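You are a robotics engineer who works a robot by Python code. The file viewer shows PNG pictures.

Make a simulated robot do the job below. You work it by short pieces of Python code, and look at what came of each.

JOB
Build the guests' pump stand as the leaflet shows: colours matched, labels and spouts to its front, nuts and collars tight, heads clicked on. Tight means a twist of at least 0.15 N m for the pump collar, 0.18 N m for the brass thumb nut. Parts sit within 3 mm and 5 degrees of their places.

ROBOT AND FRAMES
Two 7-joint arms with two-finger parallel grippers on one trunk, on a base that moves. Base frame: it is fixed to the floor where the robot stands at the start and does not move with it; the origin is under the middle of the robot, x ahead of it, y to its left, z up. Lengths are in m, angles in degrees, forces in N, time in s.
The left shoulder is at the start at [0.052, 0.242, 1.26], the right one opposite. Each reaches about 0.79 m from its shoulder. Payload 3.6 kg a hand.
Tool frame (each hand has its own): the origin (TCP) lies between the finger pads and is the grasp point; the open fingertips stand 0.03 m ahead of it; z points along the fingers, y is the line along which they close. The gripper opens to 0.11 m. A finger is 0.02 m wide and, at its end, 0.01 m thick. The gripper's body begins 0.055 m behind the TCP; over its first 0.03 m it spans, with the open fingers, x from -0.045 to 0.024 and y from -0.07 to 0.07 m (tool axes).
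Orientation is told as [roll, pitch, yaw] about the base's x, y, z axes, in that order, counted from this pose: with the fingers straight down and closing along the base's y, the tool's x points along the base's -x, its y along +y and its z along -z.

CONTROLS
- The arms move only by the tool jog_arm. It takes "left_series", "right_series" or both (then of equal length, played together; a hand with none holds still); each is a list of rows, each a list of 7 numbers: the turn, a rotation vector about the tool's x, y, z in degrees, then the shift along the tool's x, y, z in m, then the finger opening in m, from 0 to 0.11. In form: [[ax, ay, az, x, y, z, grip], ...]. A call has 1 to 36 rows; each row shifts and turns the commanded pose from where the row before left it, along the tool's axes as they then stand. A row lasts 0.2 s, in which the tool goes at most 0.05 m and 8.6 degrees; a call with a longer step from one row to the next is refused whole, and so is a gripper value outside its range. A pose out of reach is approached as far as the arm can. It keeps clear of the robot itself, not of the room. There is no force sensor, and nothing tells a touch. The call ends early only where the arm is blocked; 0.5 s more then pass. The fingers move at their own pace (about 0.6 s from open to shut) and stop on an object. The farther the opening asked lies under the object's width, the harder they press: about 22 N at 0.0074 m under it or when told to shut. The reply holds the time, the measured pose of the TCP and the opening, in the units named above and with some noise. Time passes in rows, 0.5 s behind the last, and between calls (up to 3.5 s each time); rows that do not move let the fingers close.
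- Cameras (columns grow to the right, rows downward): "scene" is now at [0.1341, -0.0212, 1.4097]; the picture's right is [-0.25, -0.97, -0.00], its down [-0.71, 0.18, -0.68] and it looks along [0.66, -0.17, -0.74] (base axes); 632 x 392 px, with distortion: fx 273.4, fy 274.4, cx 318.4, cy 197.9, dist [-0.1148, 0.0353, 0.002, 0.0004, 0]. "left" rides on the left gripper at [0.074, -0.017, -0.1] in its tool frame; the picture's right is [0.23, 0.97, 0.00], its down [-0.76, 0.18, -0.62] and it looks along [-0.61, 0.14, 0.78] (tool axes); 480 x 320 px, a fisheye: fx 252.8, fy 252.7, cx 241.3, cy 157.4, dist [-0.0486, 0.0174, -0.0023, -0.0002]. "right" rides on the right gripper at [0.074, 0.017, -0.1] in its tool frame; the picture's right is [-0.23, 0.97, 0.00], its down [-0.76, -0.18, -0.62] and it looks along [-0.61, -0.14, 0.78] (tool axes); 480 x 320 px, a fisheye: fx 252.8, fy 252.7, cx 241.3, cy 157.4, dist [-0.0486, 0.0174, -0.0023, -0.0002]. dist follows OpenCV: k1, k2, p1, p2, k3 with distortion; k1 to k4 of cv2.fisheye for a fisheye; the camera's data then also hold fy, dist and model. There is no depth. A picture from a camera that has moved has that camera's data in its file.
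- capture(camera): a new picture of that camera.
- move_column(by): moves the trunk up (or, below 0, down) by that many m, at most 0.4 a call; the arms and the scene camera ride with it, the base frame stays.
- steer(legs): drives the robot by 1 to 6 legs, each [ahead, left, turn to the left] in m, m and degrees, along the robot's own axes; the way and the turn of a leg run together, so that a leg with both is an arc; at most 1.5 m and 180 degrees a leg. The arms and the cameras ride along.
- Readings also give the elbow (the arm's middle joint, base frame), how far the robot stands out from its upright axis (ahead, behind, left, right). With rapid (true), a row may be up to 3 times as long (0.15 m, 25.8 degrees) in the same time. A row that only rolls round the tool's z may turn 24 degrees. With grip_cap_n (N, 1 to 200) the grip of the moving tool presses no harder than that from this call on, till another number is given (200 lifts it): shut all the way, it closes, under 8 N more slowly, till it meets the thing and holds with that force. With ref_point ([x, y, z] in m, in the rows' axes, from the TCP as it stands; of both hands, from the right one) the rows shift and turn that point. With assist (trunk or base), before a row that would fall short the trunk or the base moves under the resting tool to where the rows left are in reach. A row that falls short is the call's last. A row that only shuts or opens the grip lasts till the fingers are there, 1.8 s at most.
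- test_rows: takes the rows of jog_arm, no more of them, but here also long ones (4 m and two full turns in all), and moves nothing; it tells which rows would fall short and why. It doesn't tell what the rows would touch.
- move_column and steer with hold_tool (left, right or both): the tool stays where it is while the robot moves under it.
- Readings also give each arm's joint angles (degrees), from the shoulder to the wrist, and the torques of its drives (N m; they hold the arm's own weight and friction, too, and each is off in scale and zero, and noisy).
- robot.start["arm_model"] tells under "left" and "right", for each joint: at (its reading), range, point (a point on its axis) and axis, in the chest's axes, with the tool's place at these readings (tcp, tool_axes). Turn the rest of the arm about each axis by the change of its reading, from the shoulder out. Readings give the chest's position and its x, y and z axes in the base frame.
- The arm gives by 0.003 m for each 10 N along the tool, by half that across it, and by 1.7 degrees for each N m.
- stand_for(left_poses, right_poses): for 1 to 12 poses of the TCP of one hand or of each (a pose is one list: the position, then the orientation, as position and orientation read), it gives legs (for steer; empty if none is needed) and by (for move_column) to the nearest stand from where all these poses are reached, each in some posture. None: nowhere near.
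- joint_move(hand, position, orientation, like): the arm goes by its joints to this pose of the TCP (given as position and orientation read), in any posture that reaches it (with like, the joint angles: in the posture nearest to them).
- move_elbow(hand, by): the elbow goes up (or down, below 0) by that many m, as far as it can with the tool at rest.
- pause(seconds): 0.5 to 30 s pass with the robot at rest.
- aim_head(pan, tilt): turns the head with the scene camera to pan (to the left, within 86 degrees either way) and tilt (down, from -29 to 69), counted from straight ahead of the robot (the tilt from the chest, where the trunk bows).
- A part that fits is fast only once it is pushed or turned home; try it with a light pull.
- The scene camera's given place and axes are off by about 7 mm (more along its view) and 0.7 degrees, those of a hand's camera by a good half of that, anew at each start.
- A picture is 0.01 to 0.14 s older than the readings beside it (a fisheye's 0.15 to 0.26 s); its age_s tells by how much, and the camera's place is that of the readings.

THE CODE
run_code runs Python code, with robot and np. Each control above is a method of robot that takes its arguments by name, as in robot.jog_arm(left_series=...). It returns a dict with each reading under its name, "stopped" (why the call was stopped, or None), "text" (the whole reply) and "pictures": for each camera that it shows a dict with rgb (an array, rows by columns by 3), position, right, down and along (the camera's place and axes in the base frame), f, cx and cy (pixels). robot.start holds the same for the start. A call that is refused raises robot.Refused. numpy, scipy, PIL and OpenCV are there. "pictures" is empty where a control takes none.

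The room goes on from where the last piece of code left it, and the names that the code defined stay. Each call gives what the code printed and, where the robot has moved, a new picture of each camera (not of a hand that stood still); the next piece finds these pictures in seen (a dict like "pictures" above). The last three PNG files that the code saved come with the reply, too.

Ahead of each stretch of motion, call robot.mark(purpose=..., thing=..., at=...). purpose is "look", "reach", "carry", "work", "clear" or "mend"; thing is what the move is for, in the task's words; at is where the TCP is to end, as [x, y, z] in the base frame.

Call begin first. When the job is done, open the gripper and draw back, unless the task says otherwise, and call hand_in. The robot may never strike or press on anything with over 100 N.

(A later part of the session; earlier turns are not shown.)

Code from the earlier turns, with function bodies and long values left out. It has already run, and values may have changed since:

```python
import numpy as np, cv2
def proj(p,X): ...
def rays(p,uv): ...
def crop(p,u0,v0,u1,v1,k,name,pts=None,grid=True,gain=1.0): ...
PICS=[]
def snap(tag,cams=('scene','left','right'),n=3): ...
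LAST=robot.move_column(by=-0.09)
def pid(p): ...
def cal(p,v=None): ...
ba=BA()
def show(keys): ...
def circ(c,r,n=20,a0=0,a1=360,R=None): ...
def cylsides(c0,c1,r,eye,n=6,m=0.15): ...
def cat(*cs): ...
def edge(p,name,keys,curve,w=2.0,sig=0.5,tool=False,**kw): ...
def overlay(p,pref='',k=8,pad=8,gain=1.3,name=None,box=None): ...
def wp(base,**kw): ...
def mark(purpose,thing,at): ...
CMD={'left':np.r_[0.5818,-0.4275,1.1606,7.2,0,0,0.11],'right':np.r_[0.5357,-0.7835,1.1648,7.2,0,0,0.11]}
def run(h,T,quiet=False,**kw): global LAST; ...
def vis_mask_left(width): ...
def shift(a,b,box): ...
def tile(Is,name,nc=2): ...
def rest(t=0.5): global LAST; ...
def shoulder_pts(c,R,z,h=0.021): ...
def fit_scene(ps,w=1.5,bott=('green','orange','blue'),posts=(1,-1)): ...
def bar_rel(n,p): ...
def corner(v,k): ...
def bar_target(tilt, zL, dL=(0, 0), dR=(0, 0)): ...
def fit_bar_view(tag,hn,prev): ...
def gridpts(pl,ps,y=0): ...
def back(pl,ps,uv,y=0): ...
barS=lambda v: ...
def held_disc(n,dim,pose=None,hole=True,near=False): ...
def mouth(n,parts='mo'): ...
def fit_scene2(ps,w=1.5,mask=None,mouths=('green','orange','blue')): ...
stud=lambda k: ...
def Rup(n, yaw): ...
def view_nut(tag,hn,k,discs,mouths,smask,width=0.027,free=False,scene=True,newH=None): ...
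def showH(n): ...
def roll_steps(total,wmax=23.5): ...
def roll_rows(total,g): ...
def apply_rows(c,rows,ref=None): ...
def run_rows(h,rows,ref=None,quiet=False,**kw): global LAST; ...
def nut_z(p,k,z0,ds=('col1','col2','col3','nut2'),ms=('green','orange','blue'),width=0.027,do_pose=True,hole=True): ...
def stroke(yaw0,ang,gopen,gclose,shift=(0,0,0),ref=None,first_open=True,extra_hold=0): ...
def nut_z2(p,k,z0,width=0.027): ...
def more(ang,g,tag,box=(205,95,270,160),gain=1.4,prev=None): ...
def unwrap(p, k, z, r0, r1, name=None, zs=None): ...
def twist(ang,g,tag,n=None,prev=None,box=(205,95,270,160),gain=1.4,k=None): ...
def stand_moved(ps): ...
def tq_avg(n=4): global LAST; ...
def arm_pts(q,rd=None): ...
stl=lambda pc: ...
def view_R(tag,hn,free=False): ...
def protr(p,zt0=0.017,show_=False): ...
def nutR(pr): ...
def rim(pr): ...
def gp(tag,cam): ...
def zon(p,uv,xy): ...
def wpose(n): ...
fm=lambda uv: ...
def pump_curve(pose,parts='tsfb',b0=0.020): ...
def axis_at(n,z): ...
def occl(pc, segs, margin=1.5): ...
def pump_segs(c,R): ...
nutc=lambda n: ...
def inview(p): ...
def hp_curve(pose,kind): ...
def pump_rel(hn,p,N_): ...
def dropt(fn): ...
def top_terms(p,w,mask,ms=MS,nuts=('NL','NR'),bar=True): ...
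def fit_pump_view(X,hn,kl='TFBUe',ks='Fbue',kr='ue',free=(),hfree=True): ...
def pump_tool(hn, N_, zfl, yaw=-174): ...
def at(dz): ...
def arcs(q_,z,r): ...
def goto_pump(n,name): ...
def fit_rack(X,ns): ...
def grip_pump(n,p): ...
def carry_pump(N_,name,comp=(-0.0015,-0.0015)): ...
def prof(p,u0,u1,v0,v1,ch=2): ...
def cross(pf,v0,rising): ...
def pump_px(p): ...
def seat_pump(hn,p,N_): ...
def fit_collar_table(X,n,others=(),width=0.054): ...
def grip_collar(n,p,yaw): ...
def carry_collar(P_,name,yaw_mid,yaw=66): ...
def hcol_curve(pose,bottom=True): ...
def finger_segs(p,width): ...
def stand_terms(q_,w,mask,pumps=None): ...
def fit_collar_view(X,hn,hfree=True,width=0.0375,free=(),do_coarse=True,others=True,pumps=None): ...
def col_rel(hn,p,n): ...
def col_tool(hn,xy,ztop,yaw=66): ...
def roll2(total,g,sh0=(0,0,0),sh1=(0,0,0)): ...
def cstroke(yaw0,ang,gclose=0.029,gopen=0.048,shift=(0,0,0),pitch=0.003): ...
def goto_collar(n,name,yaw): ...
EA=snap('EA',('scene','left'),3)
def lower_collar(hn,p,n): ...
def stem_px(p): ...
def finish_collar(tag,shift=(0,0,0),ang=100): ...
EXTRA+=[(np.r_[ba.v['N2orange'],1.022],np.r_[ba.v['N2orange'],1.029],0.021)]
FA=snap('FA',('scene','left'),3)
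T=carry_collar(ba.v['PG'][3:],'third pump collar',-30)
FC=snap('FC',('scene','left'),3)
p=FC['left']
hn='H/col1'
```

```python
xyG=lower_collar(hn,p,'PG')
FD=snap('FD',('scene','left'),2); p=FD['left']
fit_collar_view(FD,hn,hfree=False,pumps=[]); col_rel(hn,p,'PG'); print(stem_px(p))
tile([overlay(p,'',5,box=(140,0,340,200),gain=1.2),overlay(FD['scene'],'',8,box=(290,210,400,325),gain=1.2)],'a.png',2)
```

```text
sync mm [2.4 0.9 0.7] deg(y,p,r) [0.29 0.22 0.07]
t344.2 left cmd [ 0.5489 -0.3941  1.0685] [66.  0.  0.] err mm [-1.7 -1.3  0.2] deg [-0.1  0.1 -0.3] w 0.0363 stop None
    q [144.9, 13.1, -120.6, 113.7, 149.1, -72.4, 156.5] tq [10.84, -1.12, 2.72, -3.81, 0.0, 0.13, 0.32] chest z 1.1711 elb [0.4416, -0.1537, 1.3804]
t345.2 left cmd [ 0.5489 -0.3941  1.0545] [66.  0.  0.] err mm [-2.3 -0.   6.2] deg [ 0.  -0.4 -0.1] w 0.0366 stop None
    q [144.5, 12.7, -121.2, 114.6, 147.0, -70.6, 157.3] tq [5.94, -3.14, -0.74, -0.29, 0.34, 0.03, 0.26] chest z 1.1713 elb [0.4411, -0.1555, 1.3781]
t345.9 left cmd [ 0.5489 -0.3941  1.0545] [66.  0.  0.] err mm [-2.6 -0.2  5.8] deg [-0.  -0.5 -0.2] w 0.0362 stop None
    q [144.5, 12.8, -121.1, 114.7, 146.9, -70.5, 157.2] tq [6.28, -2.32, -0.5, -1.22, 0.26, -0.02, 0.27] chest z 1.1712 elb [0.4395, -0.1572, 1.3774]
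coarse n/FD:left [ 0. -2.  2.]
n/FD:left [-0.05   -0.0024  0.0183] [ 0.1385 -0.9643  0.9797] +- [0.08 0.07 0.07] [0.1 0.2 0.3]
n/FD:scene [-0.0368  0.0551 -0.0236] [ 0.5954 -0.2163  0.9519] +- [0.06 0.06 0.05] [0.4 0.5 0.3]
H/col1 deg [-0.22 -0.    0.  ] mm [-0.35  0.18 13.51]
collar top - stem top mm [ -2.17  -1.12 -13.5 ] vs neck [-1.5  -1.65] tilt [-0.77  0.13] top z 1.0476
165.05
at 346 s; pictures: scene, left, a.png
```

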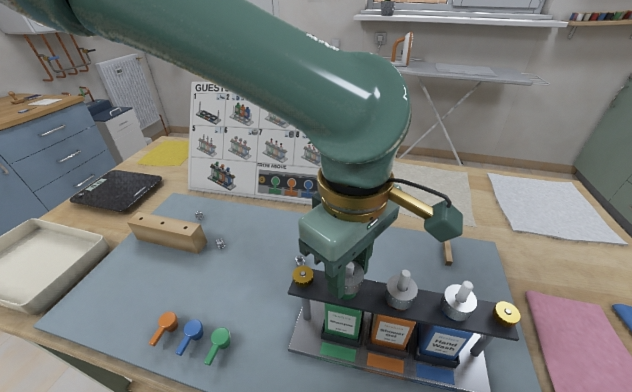

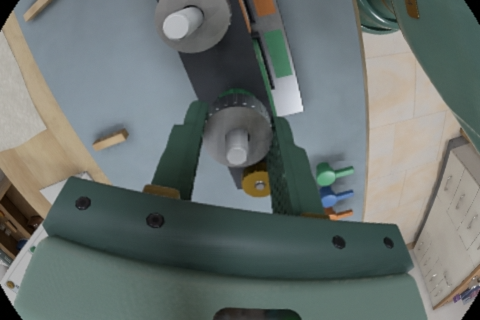

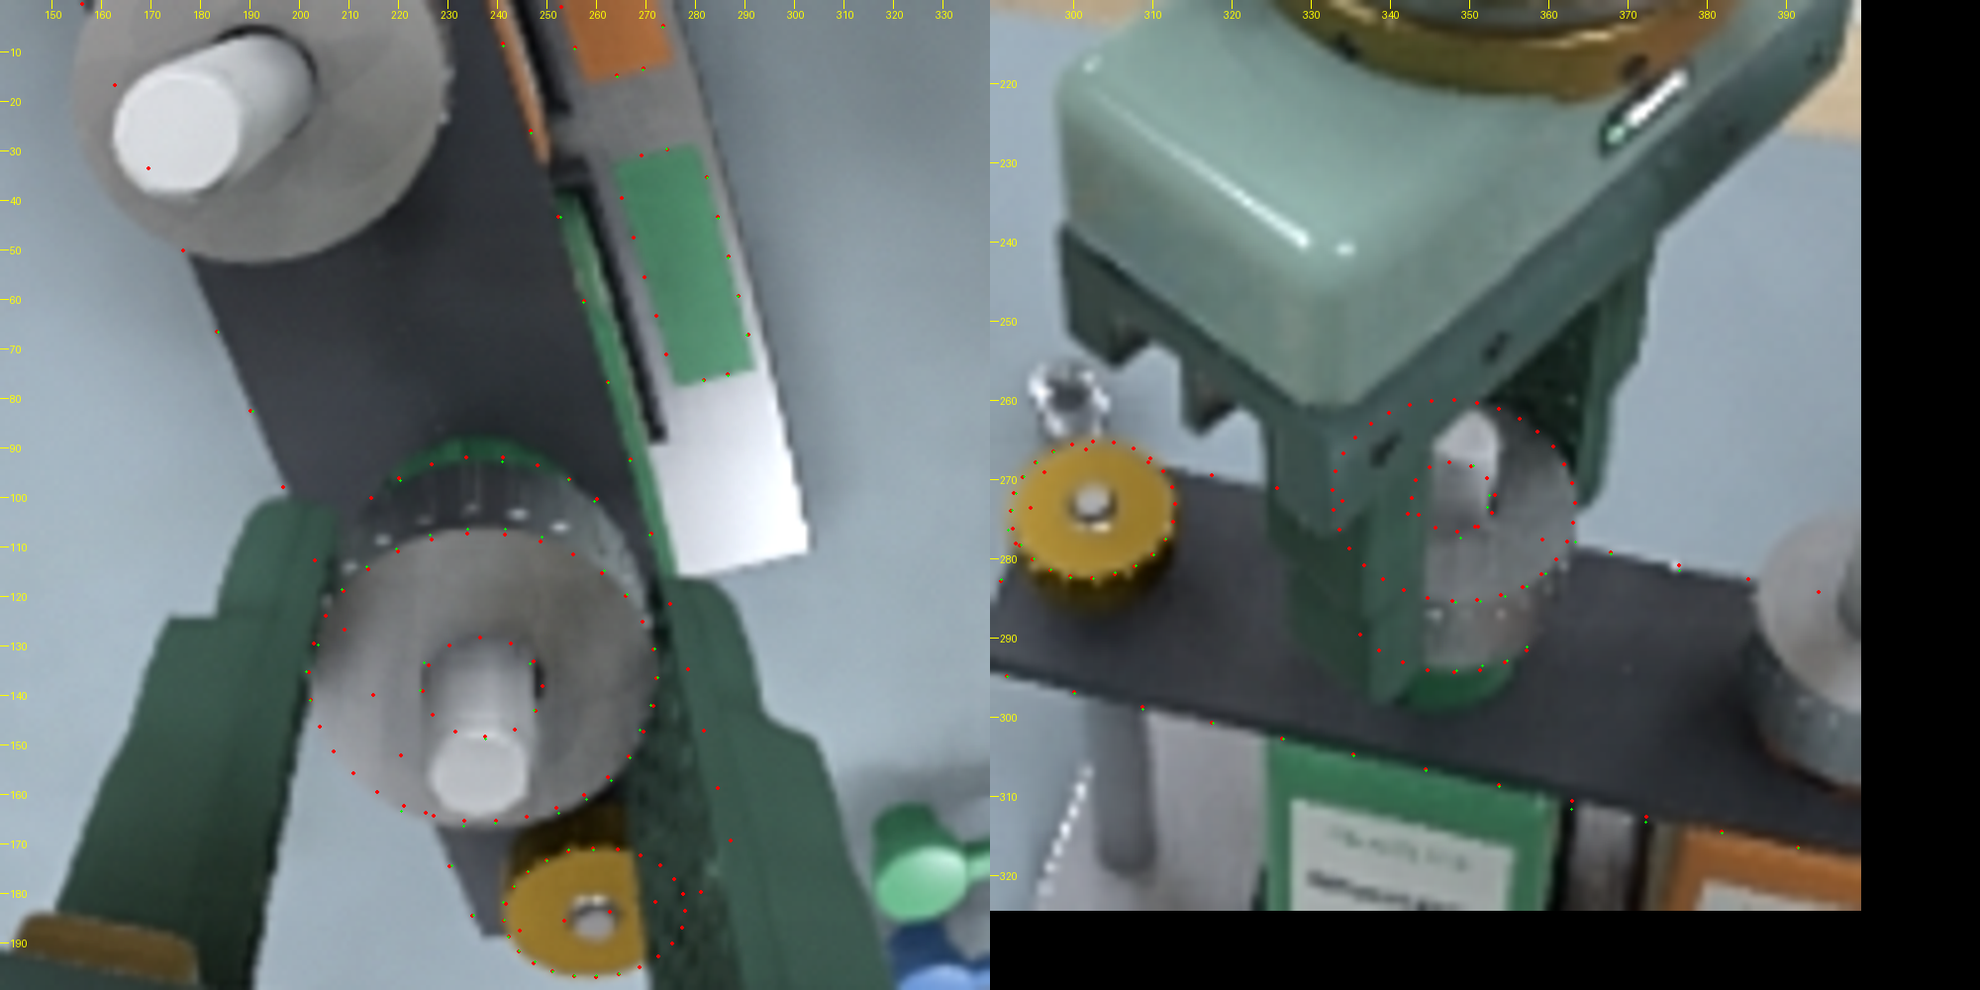

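```python
mark('mend','third pump collar',[xyG[0],xyG[1],1.057])
c=CMD['left'].copy(); d=np.array([0.0015,0.0016,0])
T=np.array([wp(c,p=c[:3]+[0,0,0.0045]),wp(c,p=c[:3]+d*0.5+[0,0,0.0075]),wp(c,p=c[:3]+d+[0,0,0.0075]),wp(c,p=c[:3]+d+[0,0,0.005]),wp(c,p=c[:3]+d+[0,0,0.0025]),wp(c,p=c[:3]+d+[0,0,0.0005])])
run('left',T); rest()
FE=snap('FE',('scene','left'),2); p=FE['left']
fit_collar_view(FE,hn,hfree=True,pumps=[]); col_rel(hn,p,'PG'); print(stem_px(p))
tile([overlay(p,'',5,box=(140,0,340,200),gain=1.2),overlay(FE['scene'],'',8,box=(290,210,400,325),gain=1.2)],'a.png',2)
```

```text
t347.3 left cmd [ 0.5504 -0.3925  1.055 ] [66.  0.  0.] err mm [-3.6 -0.4  2.2] deg [-0.2 -0.  -0.2] w 0.0365 stop None
    q [143.8, 13.0, -121.4, 114.5, 146.6, -70.3, 156.8] tq [10.15, -2.24, 1.71, -2.88, 0.03, -0.08, 0.32] chest z 1.1712 elb [0.4452, -0.155, 1.3719]
t347.8 left cmd [ 0.5504 -0.3925  1.055 ] [66.  0.  0.] err mm [-3.6 -0.4  2.2] deg [-0.2  0.1 -0.2] w 0.0363 stop None
    q [143.8, 13.0, -121.4, 114.5, 146.7, -70.4, 156.8] tq [9.92, -1.93, 2.12, -2.84, 0.02, 0.03, 0.24] chest z 1.1711 elb [0.4452, -0.155, 1.3719]
coarse H/col1 [-0.5  0.   0. ]
coarse n/FE:left [ 1. -2.  1.]
n/FE:left [-0.0909  0.0015 -0.001 ] [ 0.5899 -1.251   0.6719] +- [0.08 0.07 0.07] [0.1 0.2 0.3]
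n/FE:scene [-0.0243  0.037  -0.0118] [ 0.4864 -0.3767  0.8725] +- [0.06 0.06 0.05] [0.4 0.5 0.3]
H/col1 deg [-0.09 -0.64  0.  ] mm [-0.27  0.12 13.26]
collar top - stem top mm [ -0.7    0.46 -17.18] vs neck [-0.04 -0.07] tilt [-0.31 -0.27] top z 1.0439
167.96
at 348 s; pictures: scene, left, a.png
```

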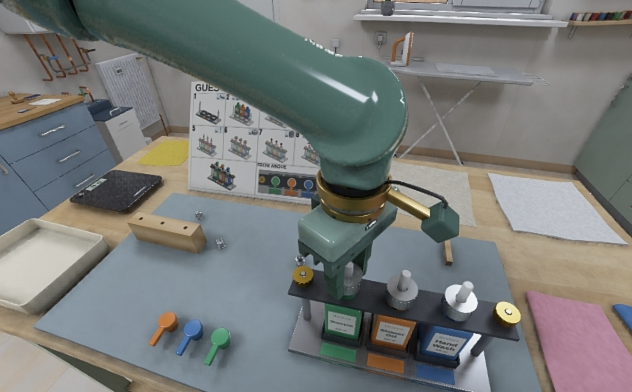

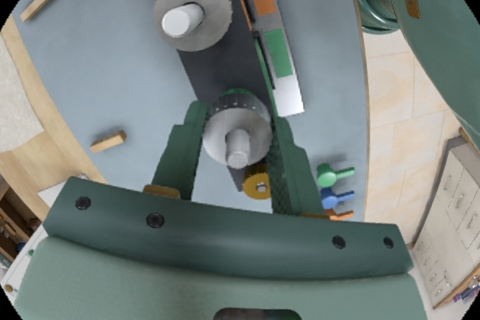

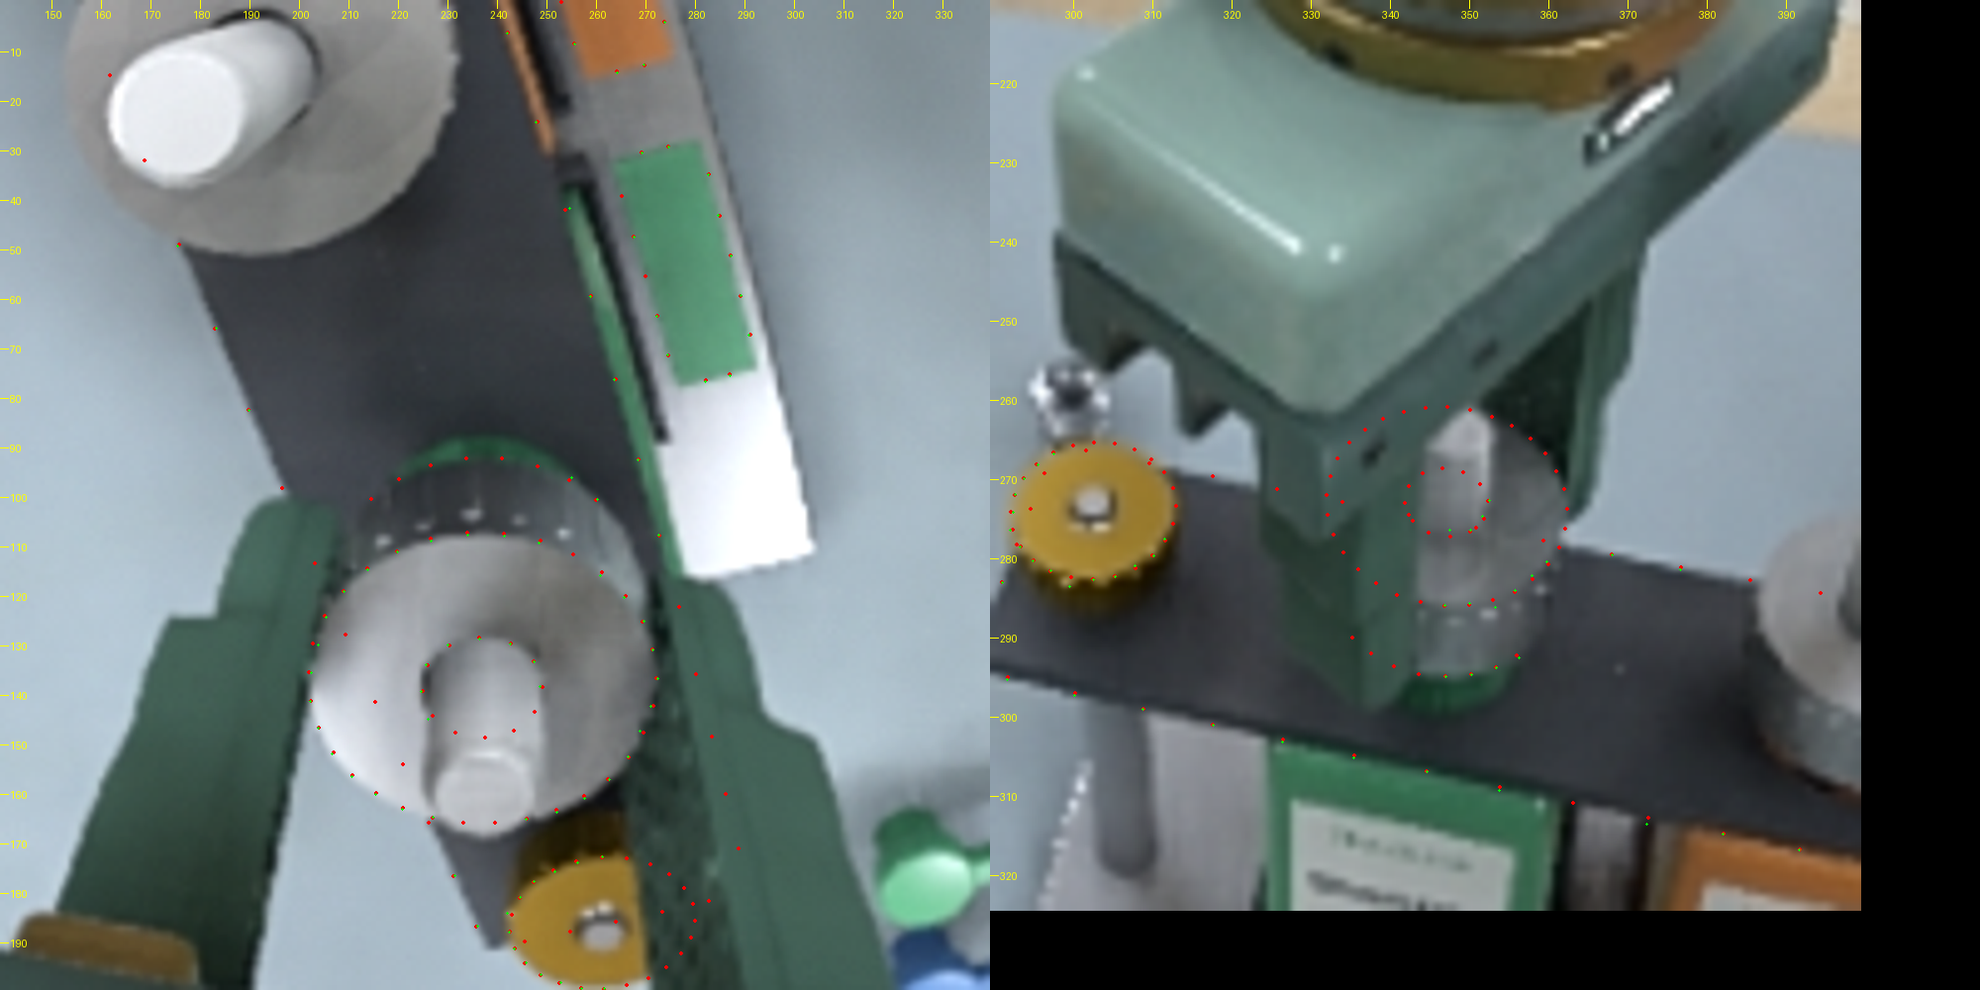

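```python
rows=roll2(345,0.029,(0,0,0.001),(0,0,0.0)); print(robot.test_rows(left_series=rows)['text'])
mark('work','third pump collar',[xyG[0],xyG[1],1.048])
run_rows('left',rows); rest()
FF=snap('FF',('scene','left'),2); p=FF['left']
fit_collar_view(FF,hn,hfree=False,pumps=[]); col_rel(hn,p,'PG'); print(stem_px(p))
tile([overlay(p,'',5,box=(140,0,340,200),gain=1.2)],'a.png',1)
```

```text
every row is in reach
t351.4 left cmd [ 0.5504 -0.3925  1.054 ] [-279.    0.    0.] err mm [-3.  -1.9  0.7] deg [-0.2 -0.2 -0.4] w 0.0363 stop None
    q [94.5, 18.5, -70.9, 114.9, 145.3, -137.4, -138.4] tq [13.47, -2.6, 5.27, -0.65, 0.04, -0.35, 0.23] chest z 1.172 elb [0.515, -0.1184, 1.1549]
t351.9 left cmd [ 0.5504 -0.3925  1.054 ] [-279.    0.    0.] err mm [-3.  -1.9  0.7] deg [-0.2 -0.2 -0.5] w 0.0363 stop None
    q [94.5, 18.5, -70.9, 114.8, 145.4, -137.4, -138.4] tq [13.78, -1.98, 4.88, -0.49, 0.03, -0.31, 0.23] chest z 1.172 elb [0.515, -0.1184, 1.1549]
coarse n/FF:left [ 1. -1.  1.]
n/FF:left [-0.0288 -0.026   0.0897] [ 0.8039 -0.4419  0.3732] +- [0.08 0.07 0.06] [0.1 0.2 0.2]
n/FF:scene [-0.0304  0.0406 -0.0228] [ 0.4982 -0.2954  0.9494] +- [0.06 0.06 0.05] [0.4 0.5 0.3]
H/col1 deg [-0.09 -0.64  0.  ] mm [-0.27  0.12 13.26]
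collar top - stem top mm [ -0.7    0.52 -19.92] vs neck [-0.04 -0.01] tilt [-0.39 -0.35] top z 1.0412
172.15
at 352 s; pictures: scene, left, a.png
```

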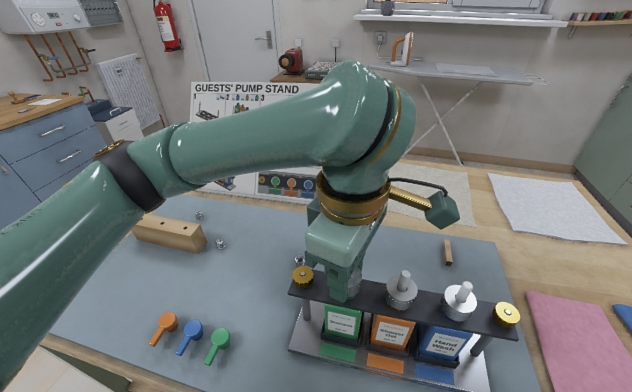

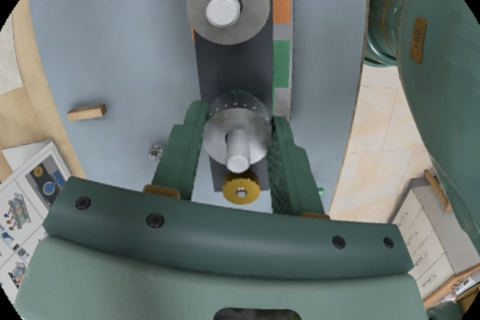

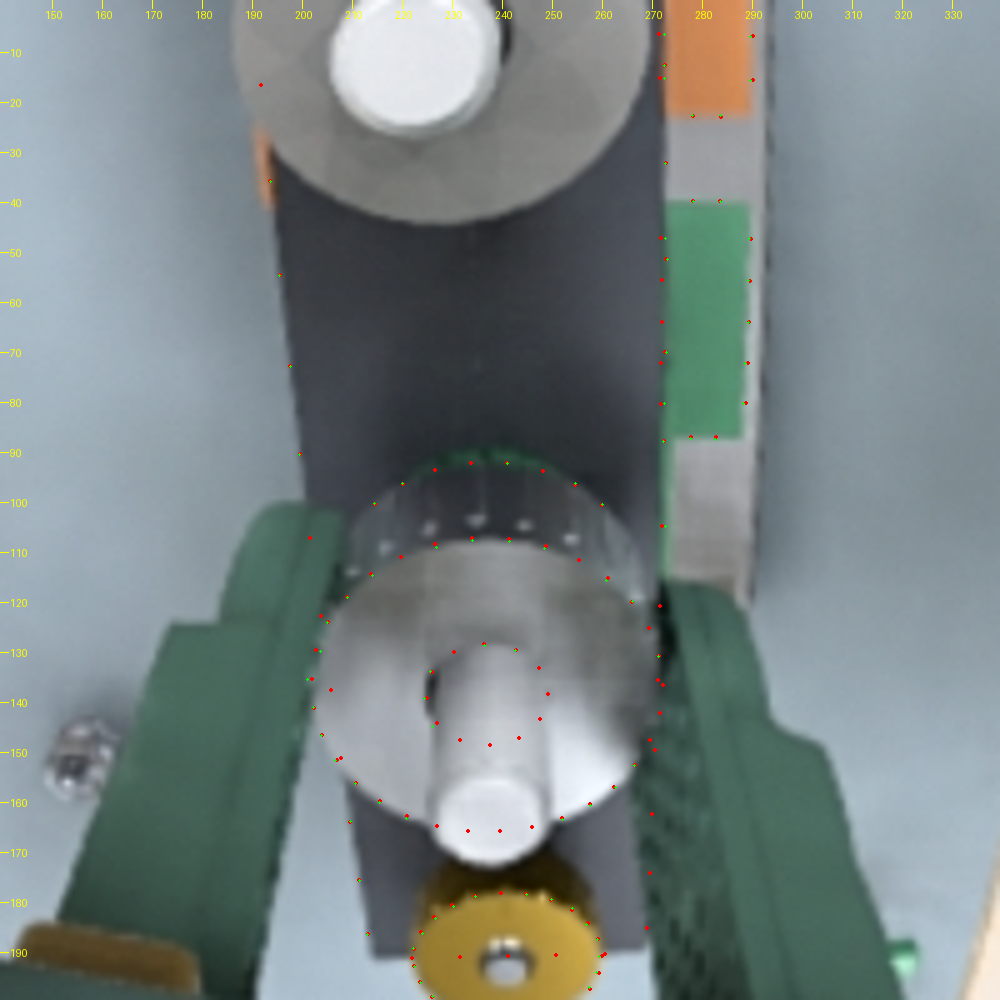

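```python
cstroke(66,345,shift=(0,0,-0.0003))
FG=snap('FG',('left',),1); print(stem_px(FG['left']))
assert LAST['left_joint torques'][6]>0.15 and stem_px(FG['left'])>174.5
cstroke(66,345)
FH=snap('FH',('left',),1); print(stem_px(FH['left']))
assert LAST['left_joint torques'][6]>0.15
FI,FJ=finish_collar('FI')
```

```text
t359.9 left cmd [ 0.5504 -0.3925  1.0508] [-279.    0.    0.] err mm [-2.1 -0.5  0.4] deg [-0.1 -0.3 -0.2] w 0.0376 stop None
    q [95.2, 18.8, -72.0, 115.0, 144.1, -135.6, -139.4] tq [12.73, -3.35, 5.02, -0.93, -0.37, -0.24, 0.25] chest z 1.1734 elb [0.5156, -0.1147, 1.1584]
t360.4 left cmd [ 0.5504 -0.3925  1.0508] [-279.    0.    0.] err mm [-2.1 -0.5  0.4] deg [-0.  -0.3 -0. ] w 0.0376 stop None
    q [95.2, 18.7, -72.1, 115.0, 144.1, -135.6, -139.3] tq [13.57, -2.97, 4.7, -0.79, -0.19, -0.09, 0.31] chest z 1.1734 elb [0.5156, -0.1147, 1.1584]
175.73
t368.2 left cmd [ 0.5504 -0.3925  1.048 ] [-279.    0.    0.] err mm [-3.3  0.5 -0.6] deg [-0.2 -0.2 -0.5] w 0.0363 stop None
    q [93.0, 18.4, -70.8, 115.1, 144.4, -138.1, -138.0] tq [14.94, -3.14, 5.56, -0.63, -0.39, -0.37, 0.29] chest z 1.174 elb [0.513, -0.1215, 1.1459]
t368.7 left cmd [ 0.5504 -0.3925  1.048 ] [-279.    0.    0.] err mm [-3.3  0.5 -0.6] deg [-0.2 -0.1 -0.3] w 0.0363 stop None
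    q [93.1, 18.4, -70.8, 115.1, 144.4, -138.1, -137.9] tq [14.82, -3.3, 5.23, -0.71, -0.26, -0.18, 0.33] chest z 1.1739 elb [0.513, -0.1215, 1.1459]
180.91
t373.8 left cmd [ 0.5504 -0.3925  1.0474] [-150.    0.    0.] err mm [-2.8  0.5  0.3] deg [ 0.  -0.2 -0.1] w 0.0375 stop None
    q [116.1, 21.2, -94.4, 115.1, 136.7, -102.5, -32.5] tq [12.52, -2.77, 4.32, -1.17, 0.26, -0.15, 0.08] chest z 1.1738 elb [0.4962, -0.1081, 1.256]
t374.4 left cmd [ 0.5504 -0.3925  1.0474] [-150.    0.    0.] err mm [-2.8  0.5  0.3] deg [ 0.  -0.2 -0.1] w 0.0374 stop None
    q [116.1, 21.2, -94.4, 115.1, 136.7, -102.5, -32.6] tq [12.24, -2.48, 4.04, -0.84, 0.35, -0.1, 0.17] chest z 1.1738 elb [0.4962, -0.1081, 1.256]
t375.2 left cmd [ 0.5504 -0.3925  1.0474] [-172.5    0.     0. ] err mm [-2.8  0.3  0.4] deg [-0.1 -0.2  0.5] w 0.0374 stop None
    q [112.0, 21.4, -90.2, 115.0, 137.0, -107.9, -51.0] tq [12.97, -2.33, 4.35, -0.57, 0.35, -0.34, -0.12] chest z 1.1738 elb [0.5004, -0.1064, 1.2363]
t375.7 left cmd [ 0.5504 -0.3925  1.0474] [-172.5    0.     0. ] err mm [-2.8  0.3  0.4] deg [-0.1 -0.1  0.4] w 0.0371 stop None
    q [112.0, 21.4, -90.2, 115.0, 137.0, -107.9, -51.1] tq [11.87, -1.97, 4.46, -0.56, 0.07, -0.13, -0.1] chest z 1.1738 elb [0.5004, -0.1064, 1.2363]
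167.68 182.55
at 376 s; pictures: scene, left, a.png
```

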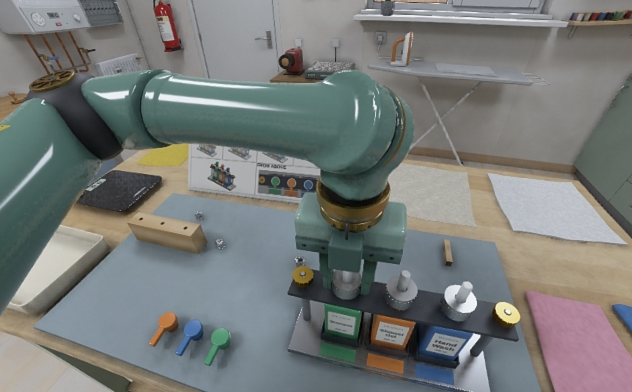

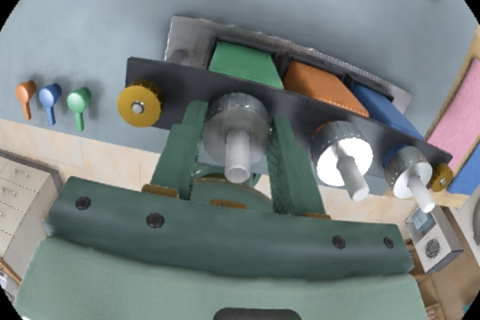

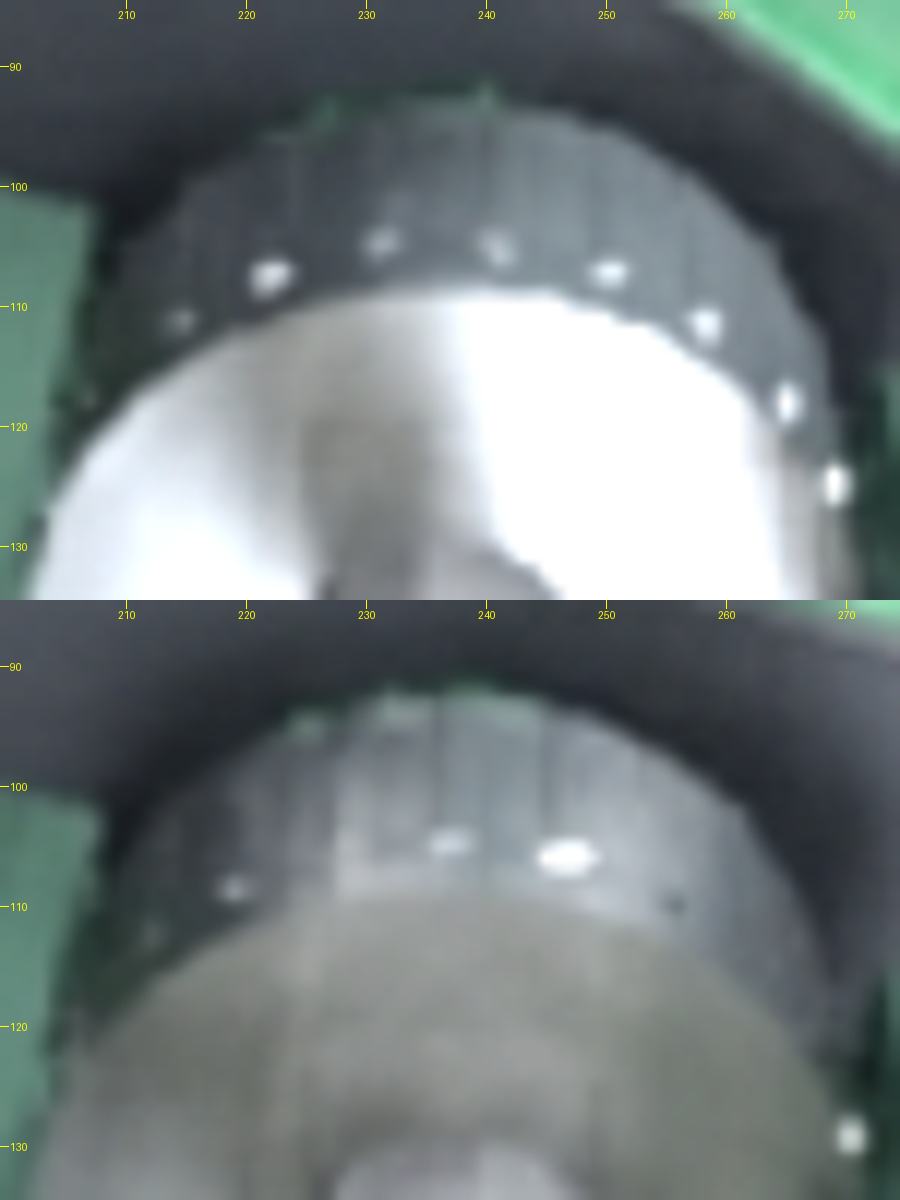

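```python
S0_={'s1':(0.6449,-0.2775),'s2':(0.6301,-0.097),'s3':(0.6868,0.0056)}
for n,xy in S0_.items():
    lst=[]
    for q_ in PICS:
        if q_['cam']!='left' or ('n/'+pid(q_)) not in ba.v: continue
        pc=cal(q_); c=np.r_[xy,0.903]; d=c-pc['position']
        if d@pc['along']<0.02: continue
        uv=proj(pc,c)
        if inview(q_)(uv)[0] and vis_mask_left(q_['rd']['left_gripper_width'] if 'rd' in q_ else 0.11)(uv)[0] and np.linalg.norm(d)<0.3: lst.append((round(np.linalg.norm(d),3),q_['tag'],uv[0].round(0)))
    lst.sort(key=lambda x:x[0]); print(n,[(a,b,c.tolist()) for a,b,c in lst[:10]])
    Is=[]
    for d,tg_,uv in lst[:9]:
        q_=gp(tg_,'left'); Is.append(crop(q_,int(uv[0])-20,int(uv[1])-20,int(uv[0])+20,int(uv[1])+20,14,None,gain=1.1))
    tile(Is,n+'.png',3)
```

```text
s1 [(np.float64(0.202), 'EA', [109.0, 95.0]), (np.float64(0.236), 'I', [391.0, 14.0]), (np.float64(0.257), 'H', [376.0, 5.0]), (np.float64(0.258), 'BA', [12.0, 74.0]), (np.float64(0.263), 'AR', [129.0, 30.0]), (np.float64(0.268), 'AN', [127.0, 42.0]), (np.float64(0.273), 'AG', [127.0, 57.0]), (np.float64(0.275), 'AS', [127.0, 68.0]), (np.float64(0.276), 'R0', [128.0, 67.0]), (np.float64(0.288), 'AK', [139.0, 107.0])]
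s2 [(np.float64(0.239), 'FA', [346.0, 174.0]), (np.float64(0.288), 'CA', [297.0, 63.0])]
s3 [(np.float64(0.225), 'G', [377.0, 78.0]), (np.float64(0.273), 'FA', [444.0, 127.0]), (np.float64(0.279), 'F', [352.0, 55.0]), (np.float64(0.289), 'CJ', [333.0, 15.0]), (np.float64(0.291), 'E', [368.0, 63.0])]
at 376 s; pictures: s1.png, s2.png, s3.png
```

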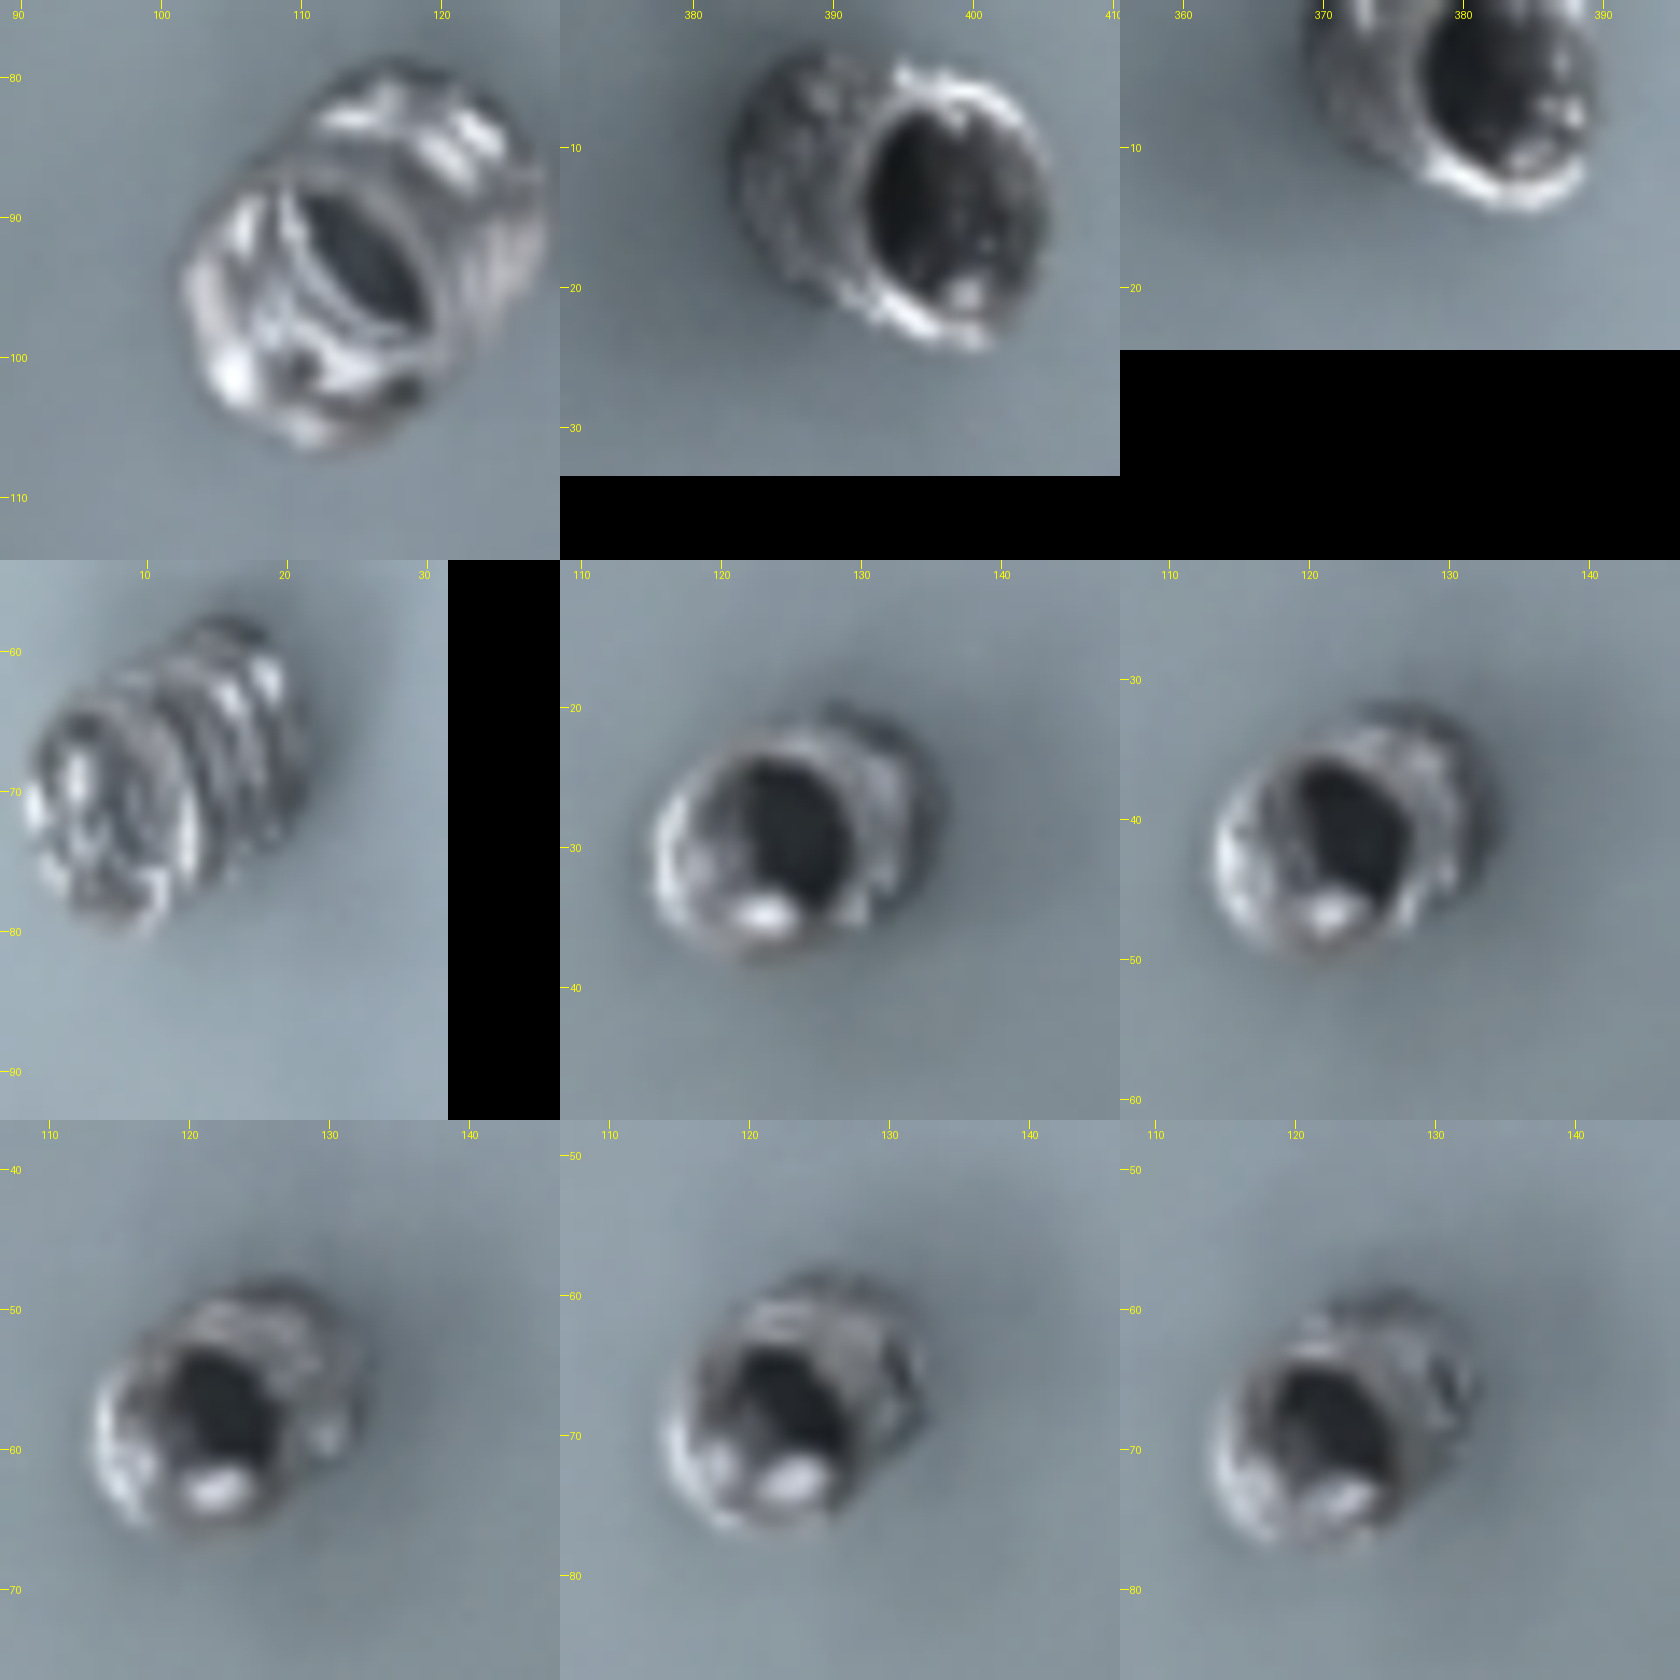

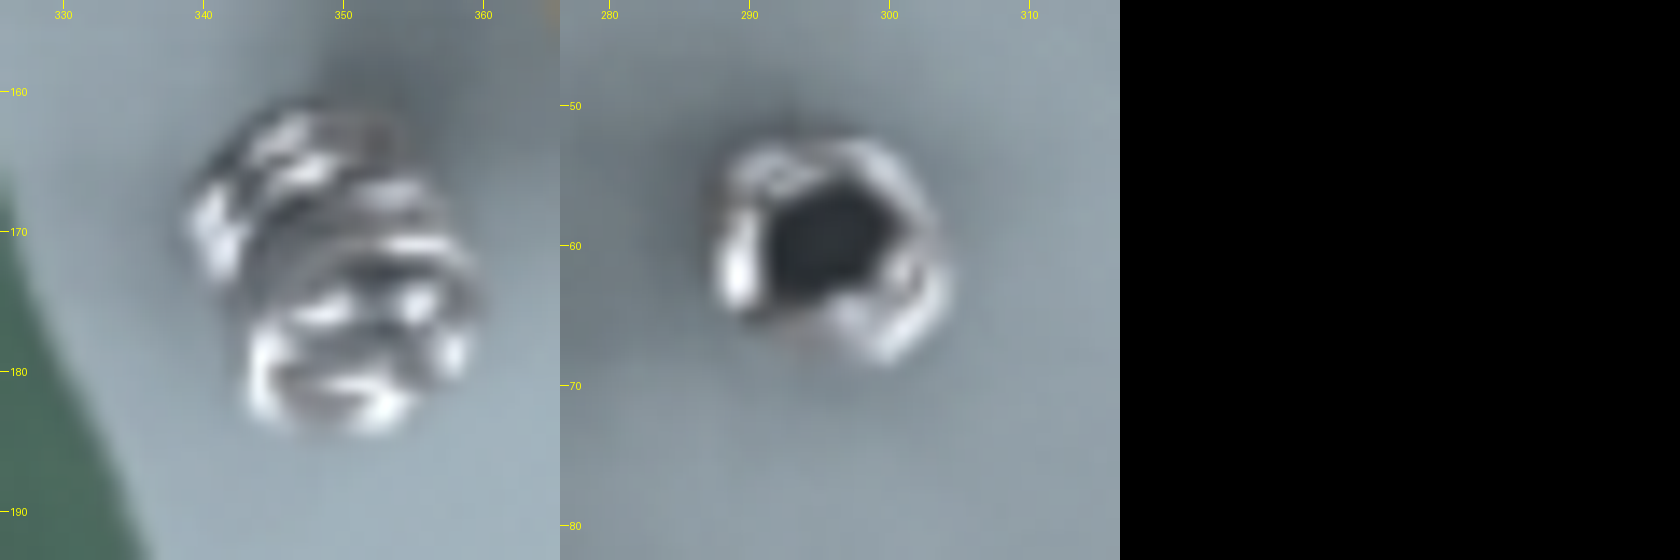

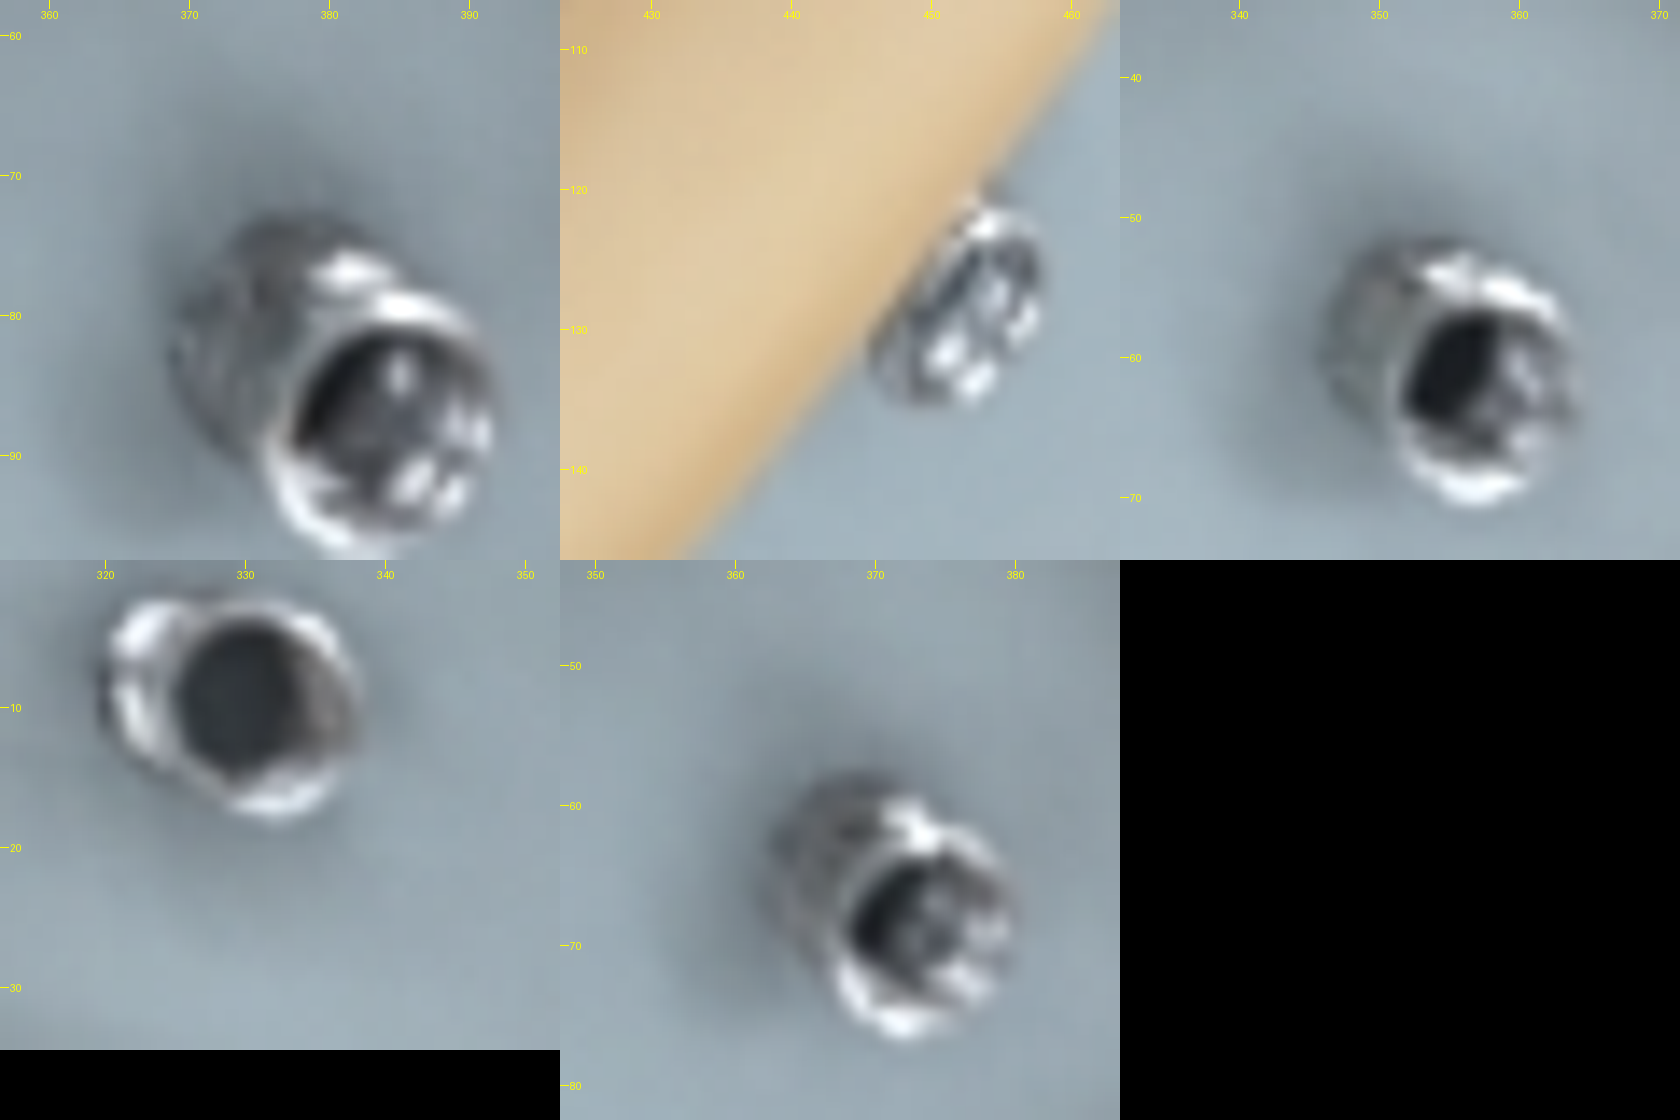

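```python
def tri2(ob):
    A=np.zeros((3,3)); b=np.zeros(3)
    for q_,uv in ob:
        pc=cal(q_); d=rays(pc,np.array([uv],float))[0]; d=d/np.linalg.norm(d); M=np.eye(3)-np.outer(d,d); A+=M; b+=M@pc['position']
    return np.linalg.solve(A,b)
OB={'s1':[('EA',(111.5,97)),('I',(397,15)),('AN',(121,43)),('R0',(121,70.5)),('BA',(7,72))],'s2':[('FA',(351.5,177.5)),('CA',(296.5,61)),('CF',(342.7,75)),('CJ',(381.3,90))],'s3':[('G',(384,87.5)),('F',(357.5,62)),('CJ',(331.3,10)),('E',(373.3,69))]}
ba.add('spd',[0.0085,0.016],np.array([0.001,0.003]),reset=True)
def spr_curve(posef):
    def f(v,eye):
        c,R=posef(v); r,h=v['spd']; a=R[:,2]; e=R.T@(eye-c); az=np.degrees(np.arctan2(e[1],e[0]))
        return cat(circ(c-a*0.001,r,10,az+100,az+260,R=R),circ(c-a*(h-0.001),r,10,az-80,az+80,R=R),cylsides(c,c-a*h,r,eye,n=3))
    return f
def spose(n): return lambda v:(np.r_[v[n],v['zm']+v['spd'][1]] if np.ndim(v['zm'])==0 else np.r_[v[n],v['zm'][0]+v['spd'][1]],np.eye(3))
for n,ob in OB.items():
    P_=tri2([(gp(t_,'left'),uv) for t_,uv in ob]); print(n,P_.round(4)); ba.add(n,P_[:2],np.array([0.003,0.003]),reset=True)
for w in(2.0,1.5,1.2):
    for n,ob in OB.items():
        for t_,_ in ob: q_=gp(t_,'left'); edge(q_,n,[n,'spd','zm'],spr_curve(spose(n)),w,minc=6,mask=inview(q_))
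    ba.solve(3,free=['s1','s2','s3','spd'])
show(['s1','s2','s3','spd'])
Is=[]
for n,ob in OB.items():
    for t_,uv in ob[:3]: Is.append(overlay(gp(t_,'left'),n,14,box=(max(0,int(uv[0])-20),max(0,int(uv[1])-20),int(uv[0])+20,int(uv[1])+20),gain=1.1))
tile(Is,'a.png',3)
```

```text
s1 [ 0.6487 -0.2748  0.9081]
s2 [ 0.6329 -0.0945  0.9087]
s3 [0.6906 0.0115 0.9088]
s1 [ 0.6484 -0.2752] [0.1 0.1]
s2 [ 0.6329 -0.0957] [0.1 0.1]
s3 [0.6906 0.0113] [0.1 0.1]
spd [0.0077 0.0153] [0.  0.1]
at 376 s; pictures: a.png
```

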